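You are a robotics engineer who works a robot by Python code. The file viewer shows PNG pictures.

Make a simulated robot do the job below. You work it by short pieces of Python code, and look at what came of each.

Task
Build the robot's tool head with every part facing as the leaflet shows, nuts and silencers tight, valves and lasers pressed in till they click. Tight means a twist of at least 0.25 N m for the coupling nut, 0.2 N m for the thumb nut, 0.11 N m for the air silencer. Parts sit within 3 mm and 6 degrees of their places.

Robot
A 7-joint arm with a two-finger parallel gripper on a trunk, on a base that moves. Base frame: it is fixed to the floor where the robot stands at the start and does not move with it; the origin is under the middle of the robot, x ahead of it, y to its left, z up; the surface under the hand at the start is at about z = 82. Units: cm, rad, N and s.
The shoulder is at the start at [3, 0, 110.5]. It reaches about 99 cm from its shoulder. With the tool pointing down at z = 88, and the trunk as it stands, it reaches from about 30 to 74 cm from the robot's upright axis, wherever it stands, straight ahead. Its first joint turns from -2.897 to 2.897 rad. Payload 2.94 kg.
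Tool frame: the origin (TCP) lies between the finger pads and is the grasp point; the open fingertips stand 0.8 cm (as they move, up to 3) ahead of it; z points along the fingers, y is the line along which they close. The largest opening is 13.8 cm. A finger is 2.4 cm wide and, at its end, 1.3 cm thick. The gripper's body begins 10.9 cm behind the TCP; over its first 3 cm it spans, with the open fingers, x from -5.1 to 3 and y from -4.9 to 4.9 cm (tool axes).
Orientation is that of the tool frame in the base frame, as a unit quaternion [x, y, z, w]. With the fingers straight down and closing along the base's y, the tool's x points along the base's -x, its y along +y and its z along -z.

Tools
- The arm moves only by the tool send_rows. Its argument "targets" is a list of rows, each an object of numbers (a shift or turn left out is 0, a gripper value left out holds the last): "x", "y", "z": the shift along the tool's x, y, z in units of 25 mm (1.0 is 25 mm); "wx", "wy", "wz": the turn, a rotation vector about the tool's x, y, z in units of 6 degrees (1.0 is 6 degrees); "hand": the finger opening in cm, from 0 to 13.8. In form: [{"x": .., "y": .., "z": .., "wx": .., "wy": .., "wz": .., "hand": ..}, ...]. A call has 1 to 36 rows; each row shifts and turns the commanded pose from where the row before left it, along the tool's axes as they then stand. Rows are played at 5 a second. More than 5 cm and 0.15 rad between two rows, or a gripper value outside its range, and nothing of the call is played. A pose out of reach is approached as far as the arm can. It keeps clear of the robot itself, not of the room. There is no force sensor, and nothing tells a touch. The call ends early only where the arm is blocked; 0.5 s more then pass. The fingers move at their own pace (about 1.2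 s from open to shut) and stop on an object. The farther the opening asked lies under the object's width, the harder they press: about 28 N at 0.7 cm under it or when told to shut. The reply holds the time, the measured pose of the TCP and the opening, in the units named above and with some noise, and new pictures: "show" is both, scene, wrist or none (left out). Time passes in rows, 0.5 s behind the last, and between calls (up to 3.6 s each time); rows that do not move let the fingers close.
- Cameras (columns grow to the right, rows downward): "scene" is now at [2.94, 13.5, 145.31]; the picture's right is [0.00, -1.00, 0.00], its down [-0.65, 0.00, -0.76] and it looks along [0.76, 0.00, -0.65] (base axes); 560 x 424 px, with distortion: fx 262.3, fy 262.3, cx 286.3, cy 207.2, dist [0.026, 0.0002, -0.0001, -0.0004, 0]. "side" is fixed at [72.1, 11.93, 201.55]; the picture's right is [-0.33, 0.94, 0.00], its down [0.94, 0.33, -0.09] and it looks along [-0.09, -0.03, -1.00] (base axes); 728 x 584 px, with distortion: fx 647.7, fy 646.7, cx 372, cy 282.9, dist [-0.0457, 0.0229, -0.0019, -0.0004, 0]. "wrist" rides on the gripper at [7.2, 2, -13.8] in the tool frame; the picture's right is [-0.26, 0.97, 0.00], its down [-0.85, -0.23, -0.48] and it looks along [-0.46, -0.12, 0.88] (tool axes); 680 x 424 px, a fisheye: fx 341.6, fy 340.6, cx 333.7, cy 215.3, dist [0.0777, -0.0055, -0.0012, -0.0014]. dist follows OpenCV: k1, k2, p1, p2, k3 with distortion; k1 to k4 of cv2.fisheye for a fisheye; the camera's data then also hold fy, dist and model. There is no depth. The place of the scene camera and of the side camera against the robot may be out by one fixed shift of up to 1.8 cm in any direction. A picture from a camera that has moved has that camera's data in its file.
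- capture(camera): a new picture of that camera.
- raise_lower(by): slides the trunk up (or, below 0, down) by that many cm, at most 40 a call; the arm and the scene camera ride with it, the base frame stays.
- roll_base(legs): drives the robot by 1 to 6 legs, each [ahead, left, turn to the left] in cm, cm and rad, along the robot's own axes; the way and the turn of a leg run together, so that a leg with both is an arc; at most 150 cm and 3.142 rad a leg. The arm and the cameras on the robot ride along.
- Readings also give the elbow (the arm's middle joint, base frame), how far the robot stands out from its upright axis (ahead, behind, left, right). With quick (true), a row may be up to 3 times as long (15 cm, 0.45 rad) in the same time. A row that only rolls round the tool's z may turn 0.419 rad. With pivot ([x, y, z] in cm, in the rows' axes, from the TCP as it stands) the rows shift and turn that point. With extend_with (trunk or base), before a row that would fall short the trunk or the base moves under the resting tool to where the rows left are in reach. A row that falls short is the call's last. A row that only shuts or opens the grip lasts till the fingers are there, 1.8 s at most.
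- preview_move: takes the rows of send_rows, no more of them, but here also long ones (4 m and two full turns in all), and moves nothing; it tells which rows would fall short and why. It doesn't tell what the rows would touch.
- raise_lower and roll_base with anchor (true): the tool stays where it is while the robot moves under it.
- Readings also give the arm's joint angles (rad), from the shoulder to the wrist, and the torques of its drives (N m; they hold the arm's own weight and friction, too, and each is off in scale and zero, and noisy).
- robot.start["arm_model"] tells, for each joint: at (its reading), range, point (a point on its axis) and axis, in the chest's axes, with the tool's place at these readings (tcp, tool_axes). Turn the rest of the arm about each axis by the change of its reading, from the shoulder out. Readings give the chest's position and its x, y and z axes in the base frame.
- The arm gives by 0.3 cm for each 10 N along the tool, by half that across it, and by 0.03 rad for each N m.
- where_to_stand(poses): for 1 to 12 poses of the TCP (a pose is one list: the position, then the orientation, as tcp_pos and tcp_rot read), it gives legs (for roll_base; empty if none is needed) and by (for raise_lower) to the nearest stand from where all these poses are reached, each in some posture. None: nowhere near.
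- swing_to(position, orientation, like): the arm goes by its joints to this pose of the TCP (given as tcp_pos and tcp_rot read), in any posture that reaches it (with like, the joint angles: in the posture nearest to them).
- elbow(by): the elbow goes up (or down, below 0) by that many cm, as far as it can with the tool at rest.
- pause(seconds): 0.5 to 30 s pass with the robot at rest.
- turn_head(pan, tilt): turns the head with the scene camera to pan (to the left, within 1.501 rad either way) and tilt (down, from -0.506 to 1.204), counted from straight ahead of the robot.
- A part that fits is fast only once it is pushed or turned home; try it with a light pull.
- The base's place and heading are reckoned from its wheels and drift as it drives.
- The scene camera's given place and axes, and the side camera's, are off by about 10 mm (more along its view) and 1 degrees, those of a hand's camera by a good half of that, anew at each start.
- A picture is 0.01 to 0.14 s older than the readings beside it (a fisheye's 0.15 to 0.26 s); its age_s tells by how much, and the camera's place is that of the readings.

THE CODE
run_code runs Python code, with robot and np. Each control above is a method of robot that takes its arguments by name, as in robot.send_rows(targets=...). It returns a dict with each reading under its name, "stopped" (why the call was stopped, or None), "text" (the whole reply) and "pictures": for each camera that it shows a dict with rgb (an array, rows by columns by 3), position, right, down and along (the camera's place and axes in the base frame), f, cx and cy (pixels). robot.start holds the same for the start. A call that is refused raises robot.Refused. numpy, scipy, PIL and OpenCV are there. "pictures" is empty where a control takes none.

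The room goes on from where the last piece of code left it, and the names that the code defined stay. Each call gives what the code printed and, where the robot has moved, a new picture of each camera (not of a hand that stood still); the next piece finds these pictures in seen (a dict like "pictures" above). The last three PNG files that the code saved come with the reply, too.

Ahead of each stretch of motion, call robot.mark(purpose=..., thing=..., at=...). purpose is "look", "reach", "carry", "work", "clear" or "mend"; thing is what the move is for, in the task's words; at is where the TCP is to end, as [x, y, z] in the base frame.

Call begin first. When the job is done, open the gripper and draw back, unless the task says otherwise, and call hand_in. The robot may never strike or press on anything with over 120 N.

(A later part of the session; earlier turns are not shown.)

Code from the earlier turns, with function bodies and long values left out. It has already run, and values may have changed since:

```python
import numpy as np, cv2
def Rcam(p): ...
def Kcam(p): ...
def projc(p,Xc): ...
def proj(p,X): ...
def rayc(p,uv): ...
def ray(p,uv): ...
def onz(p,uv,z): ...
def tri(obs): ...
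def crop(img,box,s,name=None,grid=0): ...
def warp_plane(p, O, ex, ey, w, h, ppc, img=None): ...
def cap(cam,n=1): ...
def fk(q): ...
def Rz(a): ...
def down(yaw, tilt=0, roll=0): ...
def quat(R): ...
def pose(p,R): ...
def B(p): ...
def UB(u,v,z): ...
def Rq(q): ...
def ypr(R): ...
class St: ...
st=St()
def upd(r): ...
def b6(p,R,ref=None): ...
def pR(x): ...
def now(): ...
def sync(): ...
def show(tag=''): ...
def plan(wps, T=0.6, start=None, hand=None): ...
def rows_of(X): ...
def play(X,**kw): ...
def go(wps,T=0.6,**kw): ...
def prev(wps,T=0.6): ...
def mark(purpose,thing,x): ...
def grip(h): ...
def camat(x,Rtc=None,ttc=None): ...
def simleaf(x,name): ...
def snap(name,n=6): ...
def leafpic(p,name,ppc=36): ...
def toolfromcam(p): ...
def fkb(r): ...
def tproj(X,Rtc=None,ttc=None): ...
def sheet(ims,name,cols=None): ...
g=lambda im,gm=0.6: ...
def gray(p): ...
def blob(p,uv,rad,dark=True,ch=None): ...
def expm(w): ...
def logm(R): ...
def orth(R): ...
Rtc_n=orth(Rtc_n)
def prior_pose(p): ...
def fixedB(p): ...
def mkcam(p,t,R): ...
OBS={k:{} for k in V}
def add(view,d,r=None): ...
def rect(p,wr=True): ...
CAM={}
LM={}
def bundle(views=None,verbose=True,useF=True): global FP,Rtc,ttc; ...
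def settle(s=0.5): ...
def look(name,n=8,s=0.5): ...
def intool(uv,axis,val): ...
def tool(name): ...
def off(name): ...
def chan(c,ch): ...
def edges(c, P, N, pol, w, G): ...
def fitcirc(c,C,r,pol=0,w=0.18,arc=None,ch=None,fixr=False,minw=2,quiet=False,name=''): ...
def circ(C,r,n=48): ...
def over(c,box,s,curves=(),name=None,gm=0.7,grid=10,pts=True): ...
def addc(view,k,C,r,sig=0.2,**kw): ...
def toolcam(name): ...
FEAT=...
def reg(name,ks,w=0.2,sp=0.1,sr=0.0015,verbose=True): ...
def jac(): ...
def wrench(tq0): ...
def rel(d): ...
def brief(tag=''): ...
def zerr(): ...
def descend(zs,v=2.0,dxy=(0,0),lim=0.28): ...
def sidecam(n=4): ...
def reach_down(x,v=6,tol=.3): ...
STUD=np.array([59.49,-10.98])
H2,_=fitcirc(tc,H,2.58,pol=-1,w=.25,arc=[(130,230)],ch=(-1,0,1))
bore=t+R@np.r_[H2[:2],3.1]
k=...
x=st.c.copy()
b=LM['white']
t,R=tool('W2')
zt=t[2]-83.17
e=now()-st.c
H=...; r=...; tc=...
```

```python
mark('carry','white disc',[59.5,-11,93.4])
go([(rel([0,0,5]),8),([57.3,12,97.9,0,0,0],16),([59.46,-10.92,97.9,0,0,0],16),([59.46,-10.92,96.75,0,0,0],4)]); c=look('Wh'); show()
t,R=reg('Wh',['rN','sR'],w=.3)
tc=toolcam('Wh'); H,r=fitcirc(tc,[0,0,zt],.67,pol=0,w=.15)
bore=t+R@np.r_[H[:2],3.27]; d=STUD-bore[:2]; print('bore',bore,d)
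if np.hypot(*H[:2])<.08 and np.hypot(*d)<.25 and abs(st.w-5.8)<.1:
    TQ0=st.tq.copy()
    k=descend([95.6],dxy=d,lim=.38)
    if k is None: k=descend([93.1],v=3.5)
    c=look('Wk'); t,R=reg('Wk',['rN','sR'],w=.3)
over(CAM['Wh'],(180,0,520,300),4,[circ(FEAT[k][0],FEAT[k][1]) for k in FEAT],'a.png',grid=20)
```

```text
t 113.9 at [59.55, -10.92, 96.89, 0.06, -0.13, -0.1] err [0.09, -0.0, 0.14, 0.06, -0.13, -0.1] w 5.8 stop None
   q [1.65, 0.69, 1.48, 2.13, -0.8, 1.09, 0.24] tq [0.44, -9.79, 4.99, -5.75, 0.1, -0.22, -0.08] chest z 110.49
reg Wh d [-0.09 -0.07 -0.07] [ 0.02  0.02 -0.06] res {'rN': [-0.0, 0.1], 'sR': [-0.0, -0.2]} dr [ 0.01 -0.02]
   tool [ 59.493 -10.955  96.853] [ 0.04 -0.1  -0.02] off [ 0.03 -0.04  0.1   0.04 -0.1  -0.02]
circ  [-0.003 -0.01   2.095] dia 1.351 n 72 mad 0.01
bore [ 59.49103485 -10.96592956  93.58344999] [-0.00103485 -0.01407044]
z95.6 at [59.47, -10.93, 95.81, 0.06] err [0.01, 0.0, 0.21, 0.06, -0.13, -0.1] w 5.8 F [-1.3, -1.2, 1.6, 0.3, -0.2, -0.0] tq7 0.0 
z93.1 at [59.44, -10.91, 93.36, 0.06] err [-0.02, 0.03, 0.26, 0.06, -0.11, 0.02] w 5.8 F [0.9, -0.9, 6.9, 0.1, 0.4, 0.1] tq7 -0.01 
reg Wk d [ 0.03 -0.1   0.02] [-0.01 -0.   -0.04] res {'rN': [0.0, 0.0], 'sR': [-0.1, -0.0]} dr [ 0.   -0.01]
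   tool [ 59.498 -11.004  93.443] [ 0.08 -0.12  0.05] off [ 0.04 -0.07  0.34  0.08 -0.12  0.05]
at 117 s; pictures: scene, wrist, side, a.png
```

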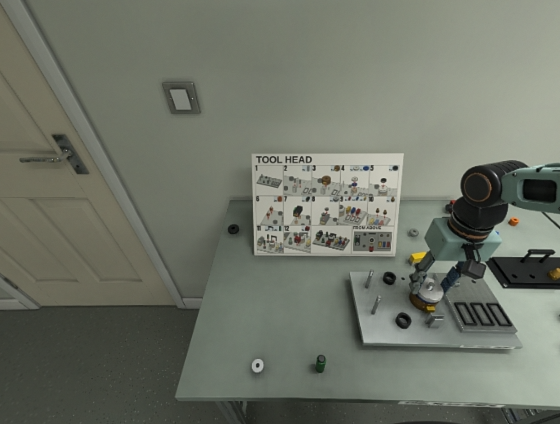

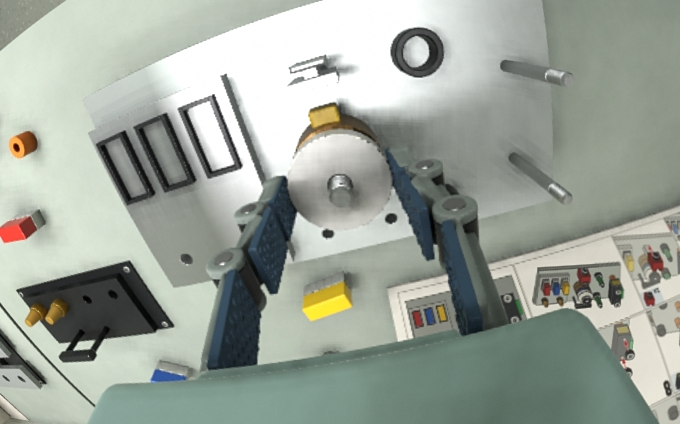

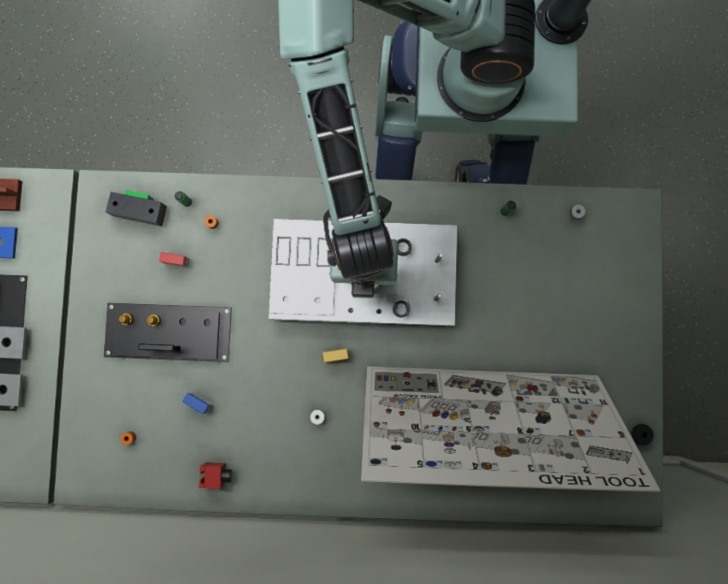

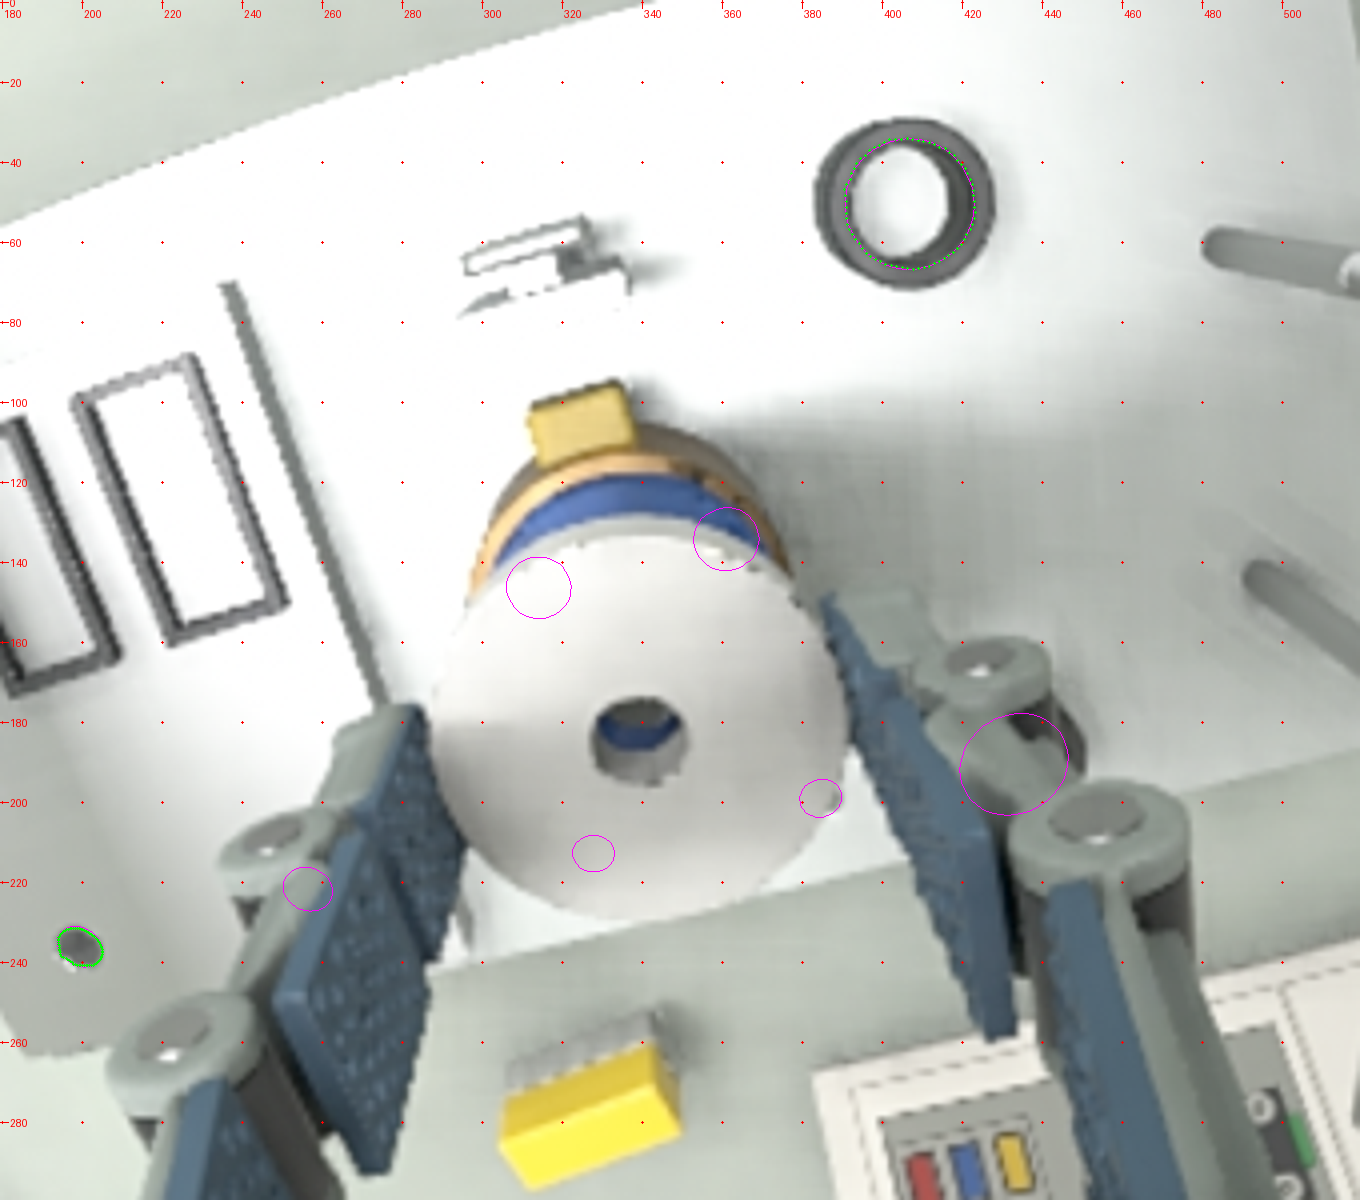

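```python
mark('clear','white disc',[59.5,-11,97])
x=st.c.copy(); b=LM['black']
go([(rel([0,0,.3]),1.5,7.2),(np.r_[x[:2],97.5,0,0,0],12)],T=0.4)
wp=[([64,26,97.5,10,0,0],20,6.2),([74,40.3,95,12,0,0],18),([b[0],b[1],91,12,0,0],14)]
prev(wp)
mark('reach','coupling nut',[b[0],b[1],85.4])
go(wp); c=look('N1'); show(); print(B(st.r['elbow']))
over(c,(260,90,420,230),8,[circ(b,1.85)],'a.png',gm=.5)
```

```text
22 rows: every row is in reach
 t 123.5 at [85.63, 39.82, 91.2, 12.25, 0.11, -0.03] err [-0.21, 0.01, 0.2, 0.25, 0.11, -0.03] w 6.24 stop None
   q [-0.2, 1.22, 0.92, 0.77, -0.86, 1.43, 0.58] tq [0.88, -24.51, 4.61, -5.14, 0.1, -0.24, -0.03] chest z 110.49
[ 59.24524779  16.39358456 121.32      ]
at 124 s; pictures: scene, wrist, side, a.png
```

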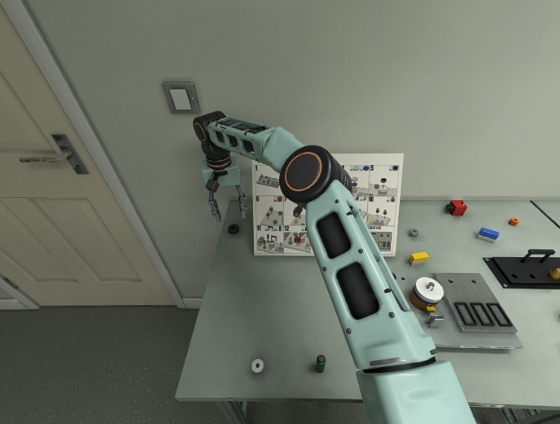

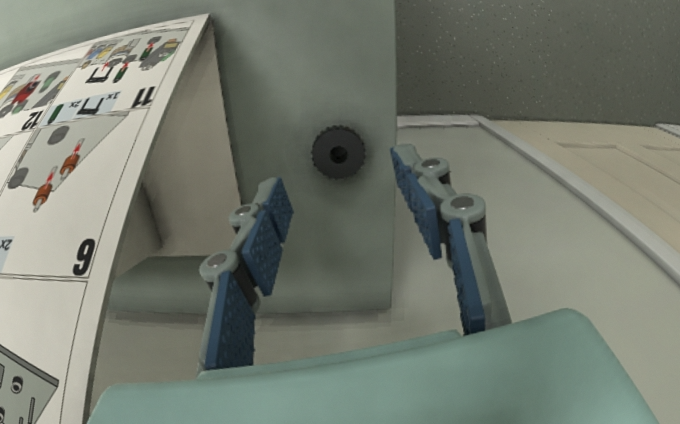

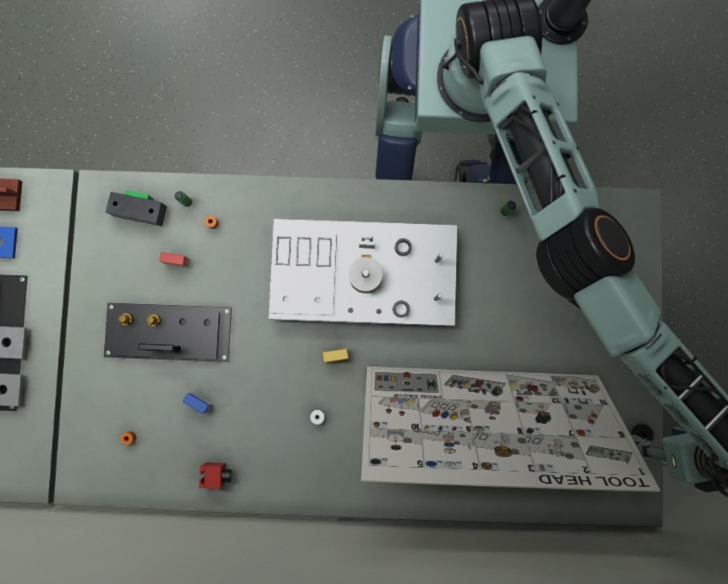

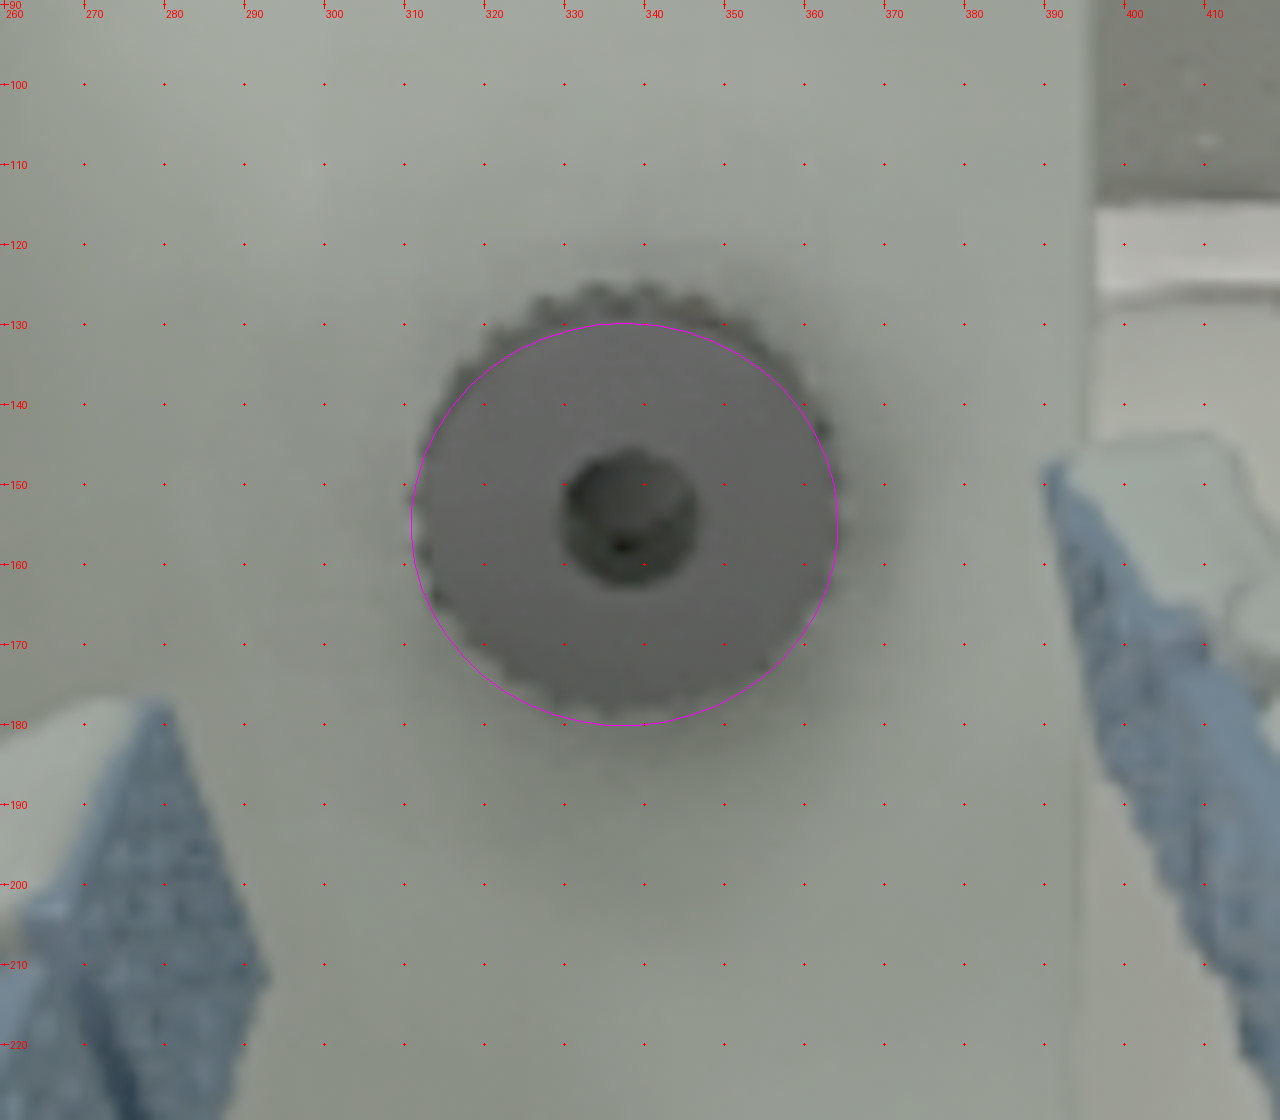

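```python
c=CAM['N1']
C,_=addc('N1','black',onz(c,(338.3,154.2),83.65),.61,pol=1)
add('N1',dict(lBL=(210,13.5))); add('side',dict(lBL=(597.5,375)))
print(tri([(CAM[v],OBS[v]['black'][0]) for v in('N1','side','A0','L1')]),off('N1').round(2))
x=np.array([C[0]+.08,C[1],85.15,12,0,0])
go([(x,6)]); c=look('N2'); show()
t,R=tool('N2'); zt=t[2]-83.65; tc=toolcam('N2'); H,r=fitcirc(tc,[0,0,zt],.61,pol=1,w=.35)
e=now()-st.c
if np.abs(e[:3]).max()<.3 and abs(st.w-6.2)<.15 and abs(H[0])<.12 and abs(H[1])<.3 and abs(r-.61)<.06:
    grip(2.6); c=look('Ng',s=0); show('grip'); tc=toolcam('Ng'); H,r=fitcirc(tc,[0,0,zt],.61,pol=1,w=.3)
over(tc,(260,110,420,250),8,[circ(H,1.8),circ(H,.61)],'a.png',gm=.5)
```

```text
circ N1:black [85.763 39.86  83.65 ] dia 1.251 n 72 mad 0.012
(array([85.81281583, 39.82586369, 83.68098226]), [array([-0.5,  0.8]), array([-0.4, -0.1]), array([ 0.3, -0.1]), array([ 0.4, -0.2])]) [-0.17  0.06  0.22  0.28  0.1  -0.03]
 t 125.9 at [85.6, 39.75, 85.2, 12.25, 0.11, -0.03] err [-0.24, -0.11, 0.05, 0.25, 0.11, -0.03] w 6.24 stop None
   q [-0.18, 1.29, 0.93, 0.81, -0.91, 1.34, 0.61] tq [0.77, -24.56, 4.91, -5.32, 0.17, -0.19, -0.08] chest z 110.42
circ  [-0.025  0.032  1.567] dia 1.25 n 72 mad 0.008
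grip t 126.6 at [85.6, 39.75, 85.2, 12.25, 0.11, -0.03] err [-0.24, -0.11, 0.05, 0.25, 0.11, -0.03] w 3.75 stop None
   q [-0.18, 1.29, 0.93, 0.81, -0.91, 1.34, 0.61] tq [0.78, -24.51, 4.63, -5.21, 0.14, -0.17, -0.08] chest z 110.42
circ  [-0.019 -0.002  1.567] dia 1.241 n 72 mad 0.013
at 127 s; pictures: scene, wrist, side, a.png
```

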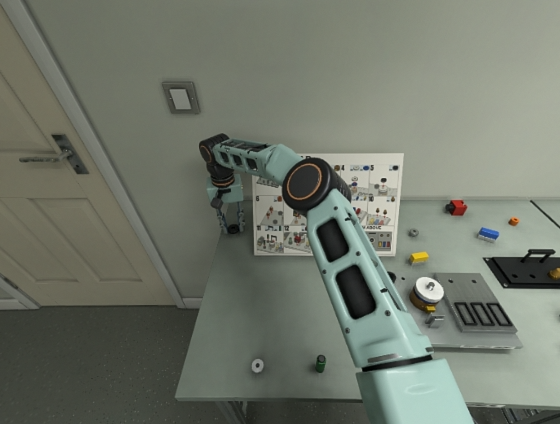

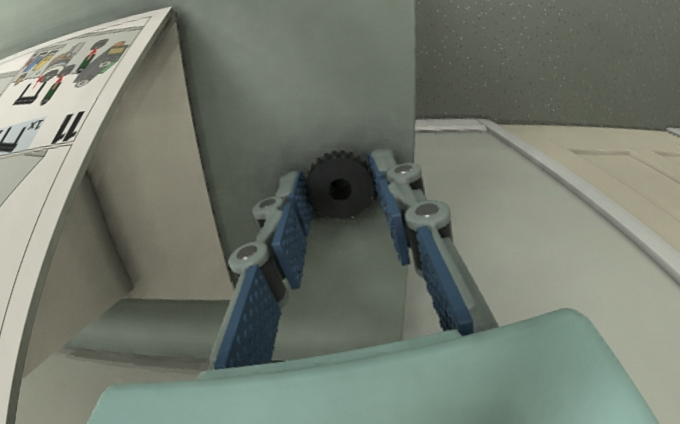

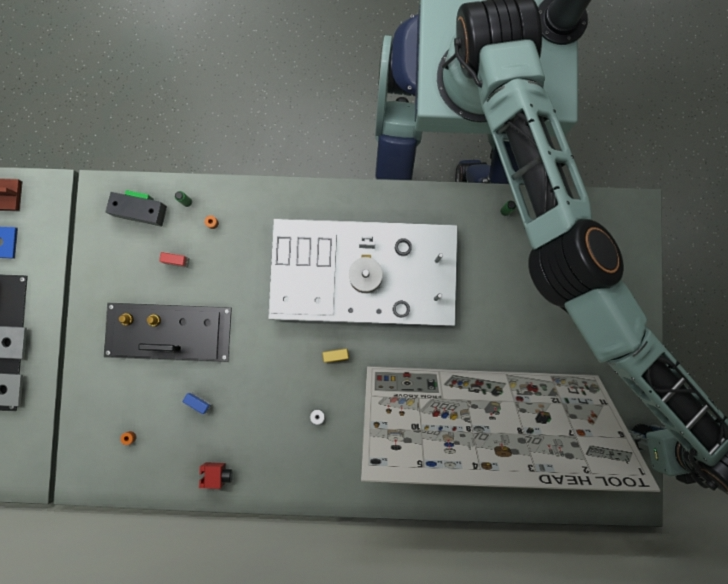

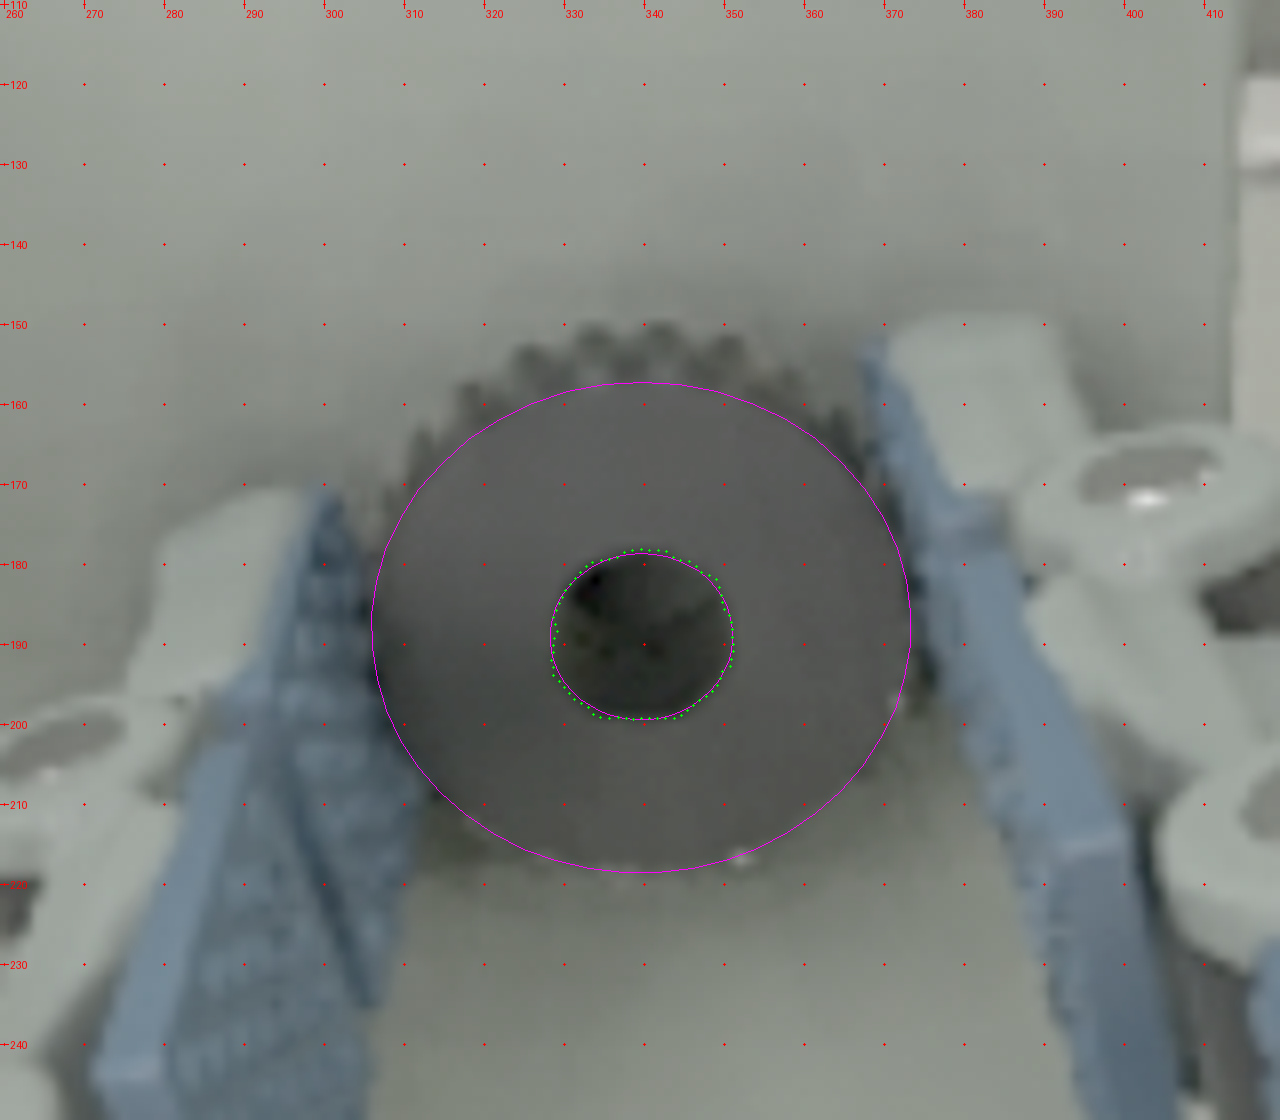

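```python
wp=[(rel([0,0,5]),8),([75,40.3,95,14,0,0],16),([63,22,97.9,65,0,0],18),([59.47,-10.93,97.9,150,0,0],18),([59.47,-10.93,96.65,150,0,0],4)]
prev(wp)
mark('carry','coupling nut',[59.5,-11,95])
go(wp); c=look('Nh'); show()
tc=toolcam('Nh'); H,r=fitcirc(tc,[0,0,zt],.62,pol=0,w=.15)
over(CAM['Nh'],(140,0,540,300),3.5,[circ(FEAT[k][0],FEAT[k][1]) for k in FEAT],'a.png',grid=20)
```

```text
30 rows: every row is in reach
 t 133.5 at [59.46, -10.99, 96.85, 150.18, -0.01, 0.11] err [-0.01, -0.06, 0.2, 0.18, -0.01, 0.11] w 3.75 stop None
   q [1.6, 1.29, 1.81, 2.13, -1.21, 1.62, -2.04] tq [0.93, -13.21, 7.89, -3.05, 0.11, -0.19, -0.07] chest z 110.39
circ  [-0.01  -0.017  1.567] dia 1.273 n 71 mad 0.011
at 133 s; pictures: scene, wrist, side, a.png
```

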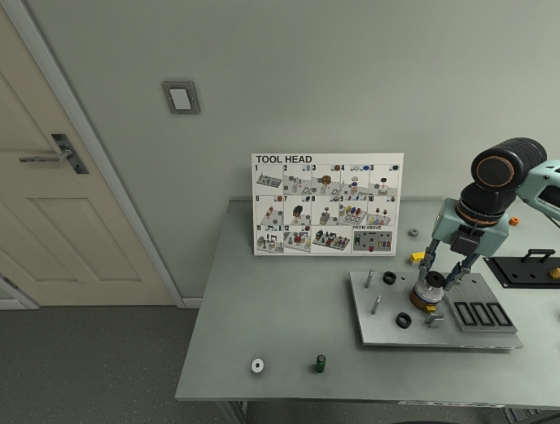

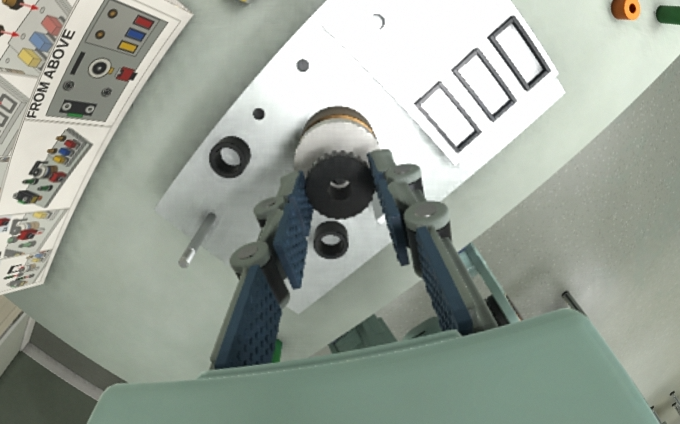

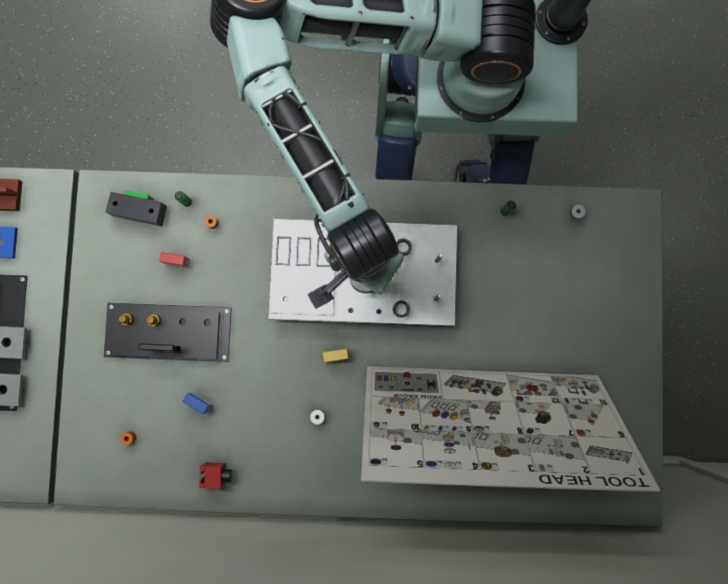

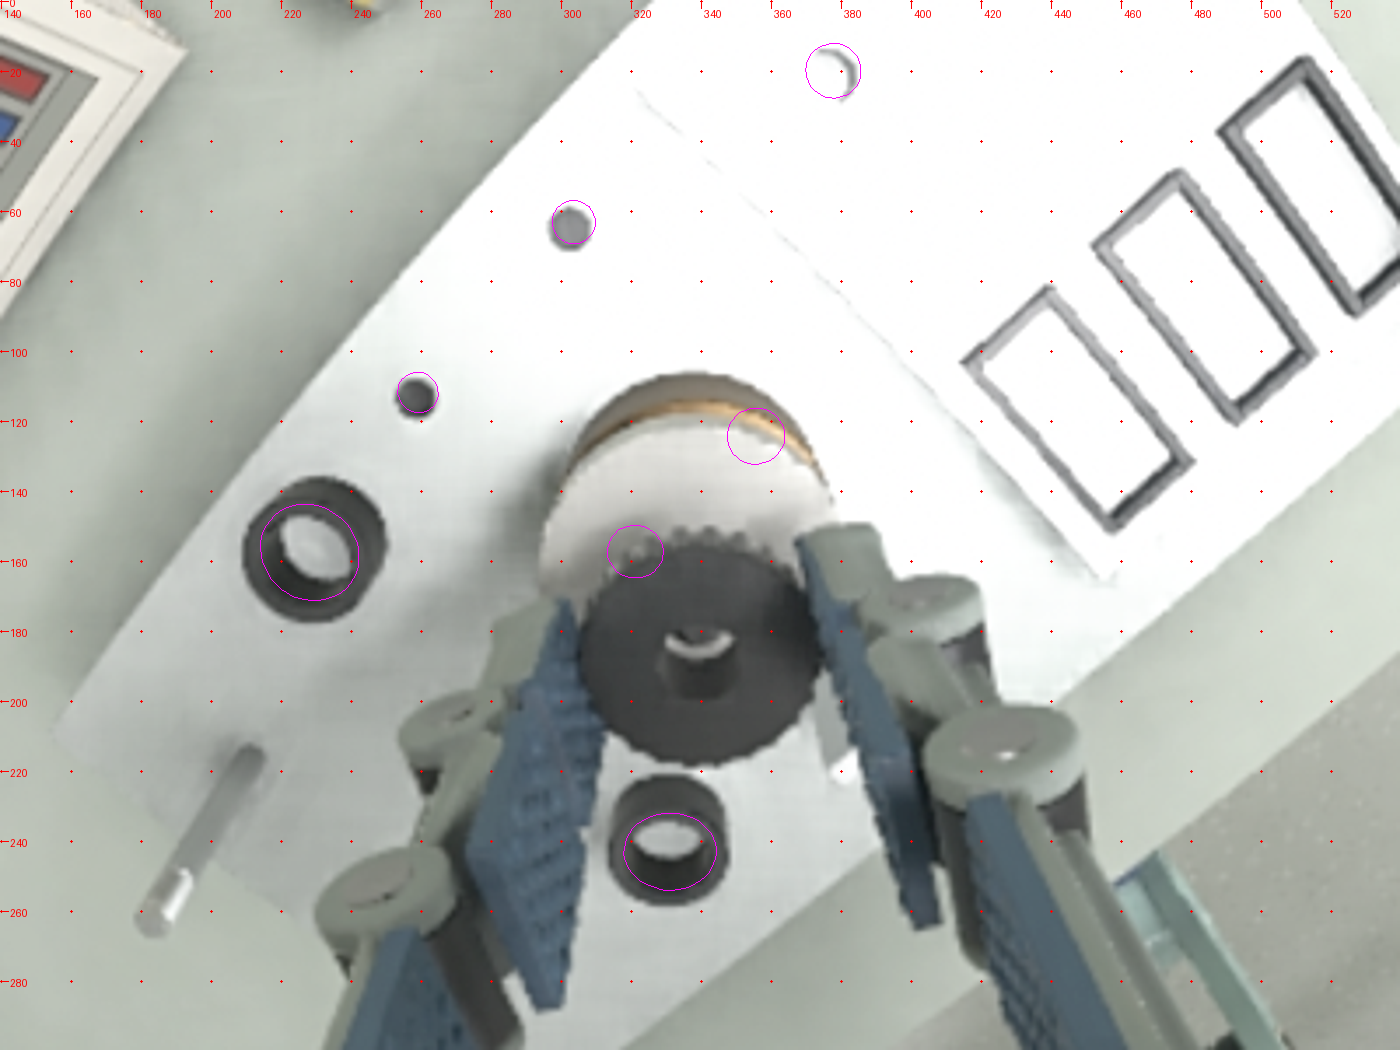

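```python
for k in('hL','hR','rF','rN'): addc('Nh',k,*FEAT[k][:2],pol=1,w=.22)
add('Nh',dict(lBR=(193.3,15)))
bundle(verbose=False); print(ttc.round(3),np.degrees(logm(Rtc@Rtc_n.T)).round(2),{k:LM[k].round(2).tolist() for k in('rN','rF','hL','hR','sL','sR','dL','dR','tF')}, B(st.r['elbow']))
t,R=reg('Nh',['hL','hR','rF','rN'],w=.22)
tc=toolcam('Ng'); H,r=fitcirc(tc,[0,0,zt],.62,pol=1,w=.15)
bore=t+R@np.r_[H[:2],3.2]; d=STUD-bore[:2]; print('bore',bore,d)
```

```text
circ Nh:hL [65.449 -8.322 85.95 ] dia 0.913 n 72 mad 0.009
circ Nh:hR [ 65.451 -13.312  85.95 ] dia 0.902 n 72 mad 0.007
circ Nh:rF [64.919 -4.424 87.55 ] dia 2.272 n 52 mad 0.03
circ Nh:rN [53.873 -4.436 87.6  ] dia 2.2 n 50 mad 0.015
[  7.31    1.704 -15.07 ] [ 0.04 -0.23  0.37] {'rN': [53.98, -4.54, 87.71], 'rF': [64.98, -4.5, 87.51], 'hL': [65.49, -8.41, 85.98], 'hR': [65.49, -13.4, 85.98], 'sL': [64.01, -19.21, 87.39], 'sR': [64.01, -24.8, 87.38], 'dL': [59.49, -9.03, 85.97], 'dR': [59.47, -12.82, 86.03], 'tF': [62.87, 1.57, 93.15]} [ 28.44358936 -27.28265427 121.15      ]
reg Nh d [ 0.05 -0.12 -0.04] [-0.03 -0.01 -0.08] res {'hL': [0.1, 0.2], 'hR': [0.3, -0.1], 'rF': [-0.1, 0.0], 'rN': [-0.3, -0.2]} dr [ 0.01  0.    0.01 -0.02]
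   tool [ 59.593 -11.093  96.753] [150.03  -0.06   0.18] off [ 0.12 -0.16  0.1   0.03 -0.06  0.18]
circ  [-0.014 -0.     1.567] dia 1.242 n 72 mad 0.013
bore [ 59.57947955 -11.09577537  93.55285201] [-0.08947955  0.11577537]
at 133 s; pictures: none, as the robot has not moved
```

```python
SHIFT=np.array([0,-.06,-.03])
TQ0=st.tq.copy()
k=descend([95.75,95.3],dxy=d,lim=.3,v=1.5)
c=look('Nk'); brief(); t,R=reg('Nk',['hL','hR','rF'],w=.22)
tc=toolcam('Nk'); over(tc,(260,110,420,250),8,[circ(H,1.8),circ(H,.61)],'a.png',gm=.5)
```

```text
z95.75 at [59.5, -10.98, 95.84, 150.18] err [0.12, -0.17, 0.09, 0.18, -0.01, 0.11] w 3.75 F [-0.4, 0.2, 0.9, -0.3, 0.1, -0.1] tq7 -0.08 
z95.3 at [59.36, -10.81, 95.65, 150.18] err [-0.02, 0.0, 0.35, 0.18, -0.01, 0.11] w 3.75 F [0.9, -0.0, -0.3, -0.1, 0.3, -0.1] tq7 -0.11 
 at [59.36, -10.87, 95.68, 150.18] err [-0.02, -0.05, 0.38, 0.18, -0.01, 0.11] w 3.75 F [0.1, -0.5, 1.0, 0.0, 0.1, -0.0] tq7 -0.06 
reg Nk d [ 0.03 -0.08 -0.04] [-0.01  0.01 -0.03] res {'hL': [-0.0, 0.0], 'hR': [0.0, 0.1], 'rF': [0.0, -0.2]} dr [0.02 0.01 0.01]
   tool [ 59.557 -11.004  95.543] [150.07  -0.05   0.21] off [ 0.18 -0.19  0.24  0.07 -0.05  0.21]
at 136 s; pictures: scene, wrist, side, a.png
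```

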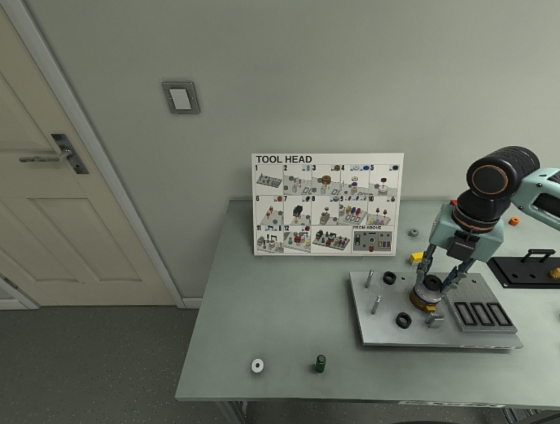

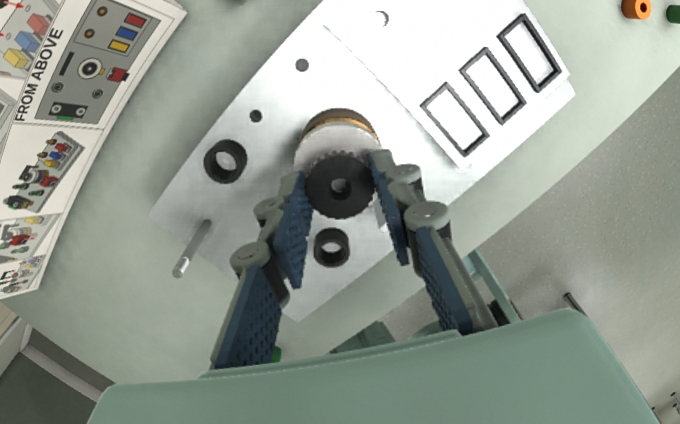

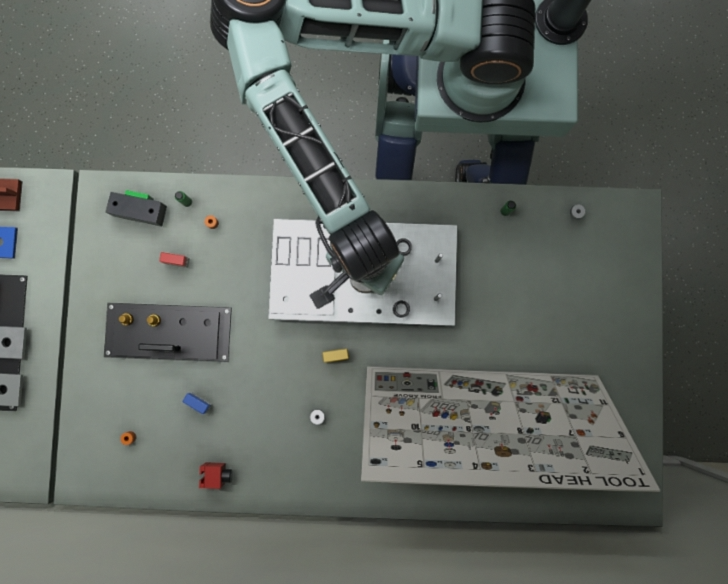

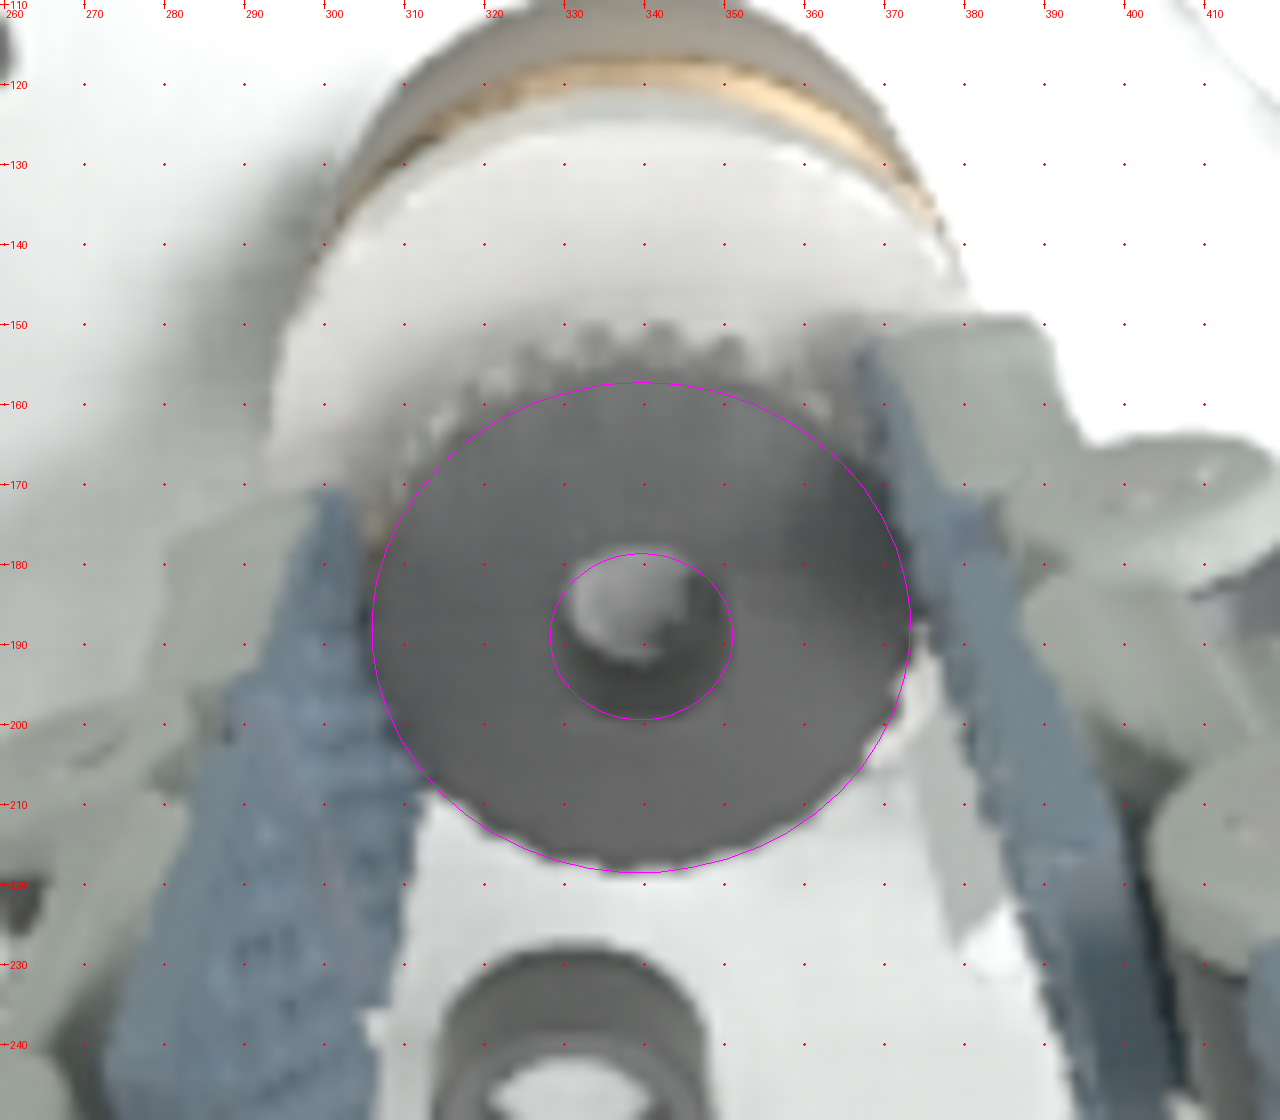

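```python
k=descend([94.8],lim=.5,v=1.5)
c=look('Nl'); brief(); t,R=reg('Nl',['hL','hR','rF'],w=.22)
```

```text
z94.8 at [59.45, -10.85, 95.08, 150.07] err [0.07, -0.04, 0.28, 0.07, 0.09, 0.24] w 3.75 F [-2.6, -4.0, 5.0, 0.4, -0.3, 0.1] tq7 -0.04 
 at [59.45, -10.85, 95.08, 149.96] err [0.07, -0.04, 0.28, -0.04, 0.08, 0.35] w 3.75 F [-1.3, -3.2, 3.8, 0.2, 0.2, -0.0] tq7 -0.1 
reg Nl d [-0.03 -0.02  0.07] [ 0.01 -0.01 -0.  ] res {'hL': [-0.0, 0.0], 'hR': [0.1, -0.2], 'rF': [-0.1, 0.2]} dr [ 0.01  0.   -0.01]
   tool [ 59.513 -10.987  95.175] [149.98   0.02   0.35] off [ 0.13 -0.17  0.37 -0.02  0.02  0.35]
at 138 s; pictures: scene, wrist, side
```

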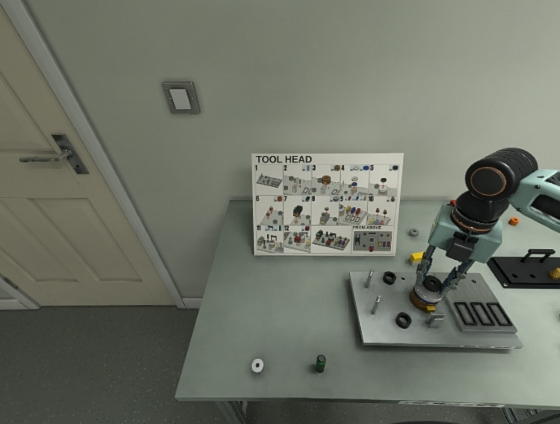

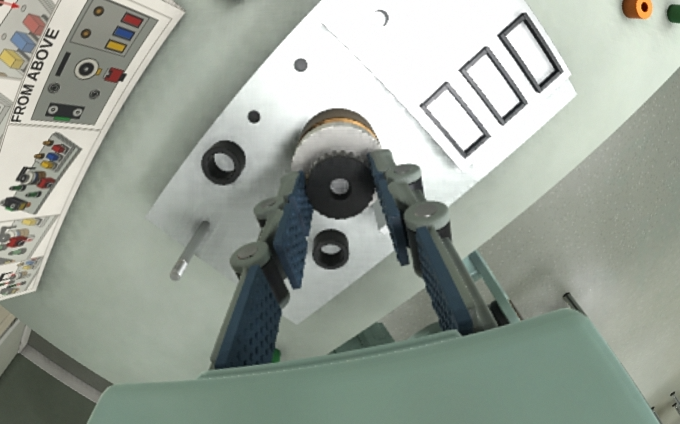

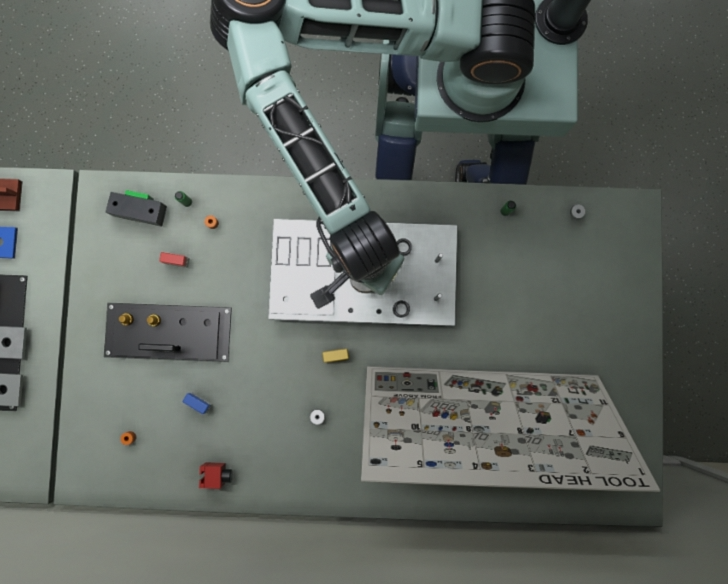

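```python
def roll(deg,rate=75,hand=None):
    # pure turn about the tool's z; deg>0 is clockwise from above
    n=int(np.ceil(abs(deg)/(rate*.2)))+1; w=np.ones(n)
    if n>2: w[0]=w[-1]=.5
    w*=deg/w.sum(); rows=[{'wz':float(a/6)} for a in w]
    if hand is not None: rows[0]['hand']=hand; st.h=hand
    r=robot.send_rows(targets=rows); upd(r); st.c[3]-=deg
    if r['stopped']: print('STOPPED',r['text']); raise RuntimeError
def gap(name,z0):
    # depth of the white disc's top ahead of the TCP, from its edge toward the camera
    tc=toolcam(name); C,r=fitcirc(tc,[0,0,z0],2.88,pol=0,w=.2,arc=[(-25,55)],quiet=True,fixr=True); return C
mark('work','coupling nut',[59.5,-11,94.6])
go([(rel([.05,-.06,-.1,-90]),2)],T=.4); brief()
c=look('Nm'); brief(); show(); t,R=reg('Nm',['hR','rF'],w=.22)
over(CAM['Nm'],(140,0,540,300),3.5,[circ(FEAT[k][0],FEAT[k][1]) for k in FEAT]+[circ([*STUD,91.35],2.9)],'a.png',grid=20)
```

```text
at [59.48, -10.9, 95.16, 60.2] err [0.05, -0.03, 0.46, 0.2, -0.0, 0.0] w 3.75 F [-4.3, 1.0, 6.7, -0.6, -0.9, 0.1] tq7 0.02 
 at [59.48, -10.9, 95.16, 60.2] err [0.05, -0.03, 0.46, 0.2, -0.0, 0.0] w 3.75 F [-3.7, 0.8, 6.3, -0.5, -0.8, -0.0] tq7 0.01 
 t 141.2 at [59.48, -10.9, 95.16, 60.2, -0.0, 0.0] err [0.05, -0.03, 0.46, 0.2, -0.0, 0.0] w 3.75 stop None
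   q [1.63, 1.09, 1.66, 2.15, -1.12, 1.38, -0.56] tq [0.52, -11.61, 6.05, -2.95, 0.16, -0.39, 0.01] chest z 110.56
reg Nm d [ 0.02 -0.05 -0.  ] [ 0.04  0.02 -0.11] res {'hR': [0.3, -0.4], 'rF': [-0.4, 0.4]} dr [0.   0.05]
   tool [ 59.511 -10.993  95.125] [60.09  0.05  0.01] off [ 0.08 -0.12  0.42  0.09  0.05  0.01]
at 141 s; pictures: scene, wrist, side, a.png
```

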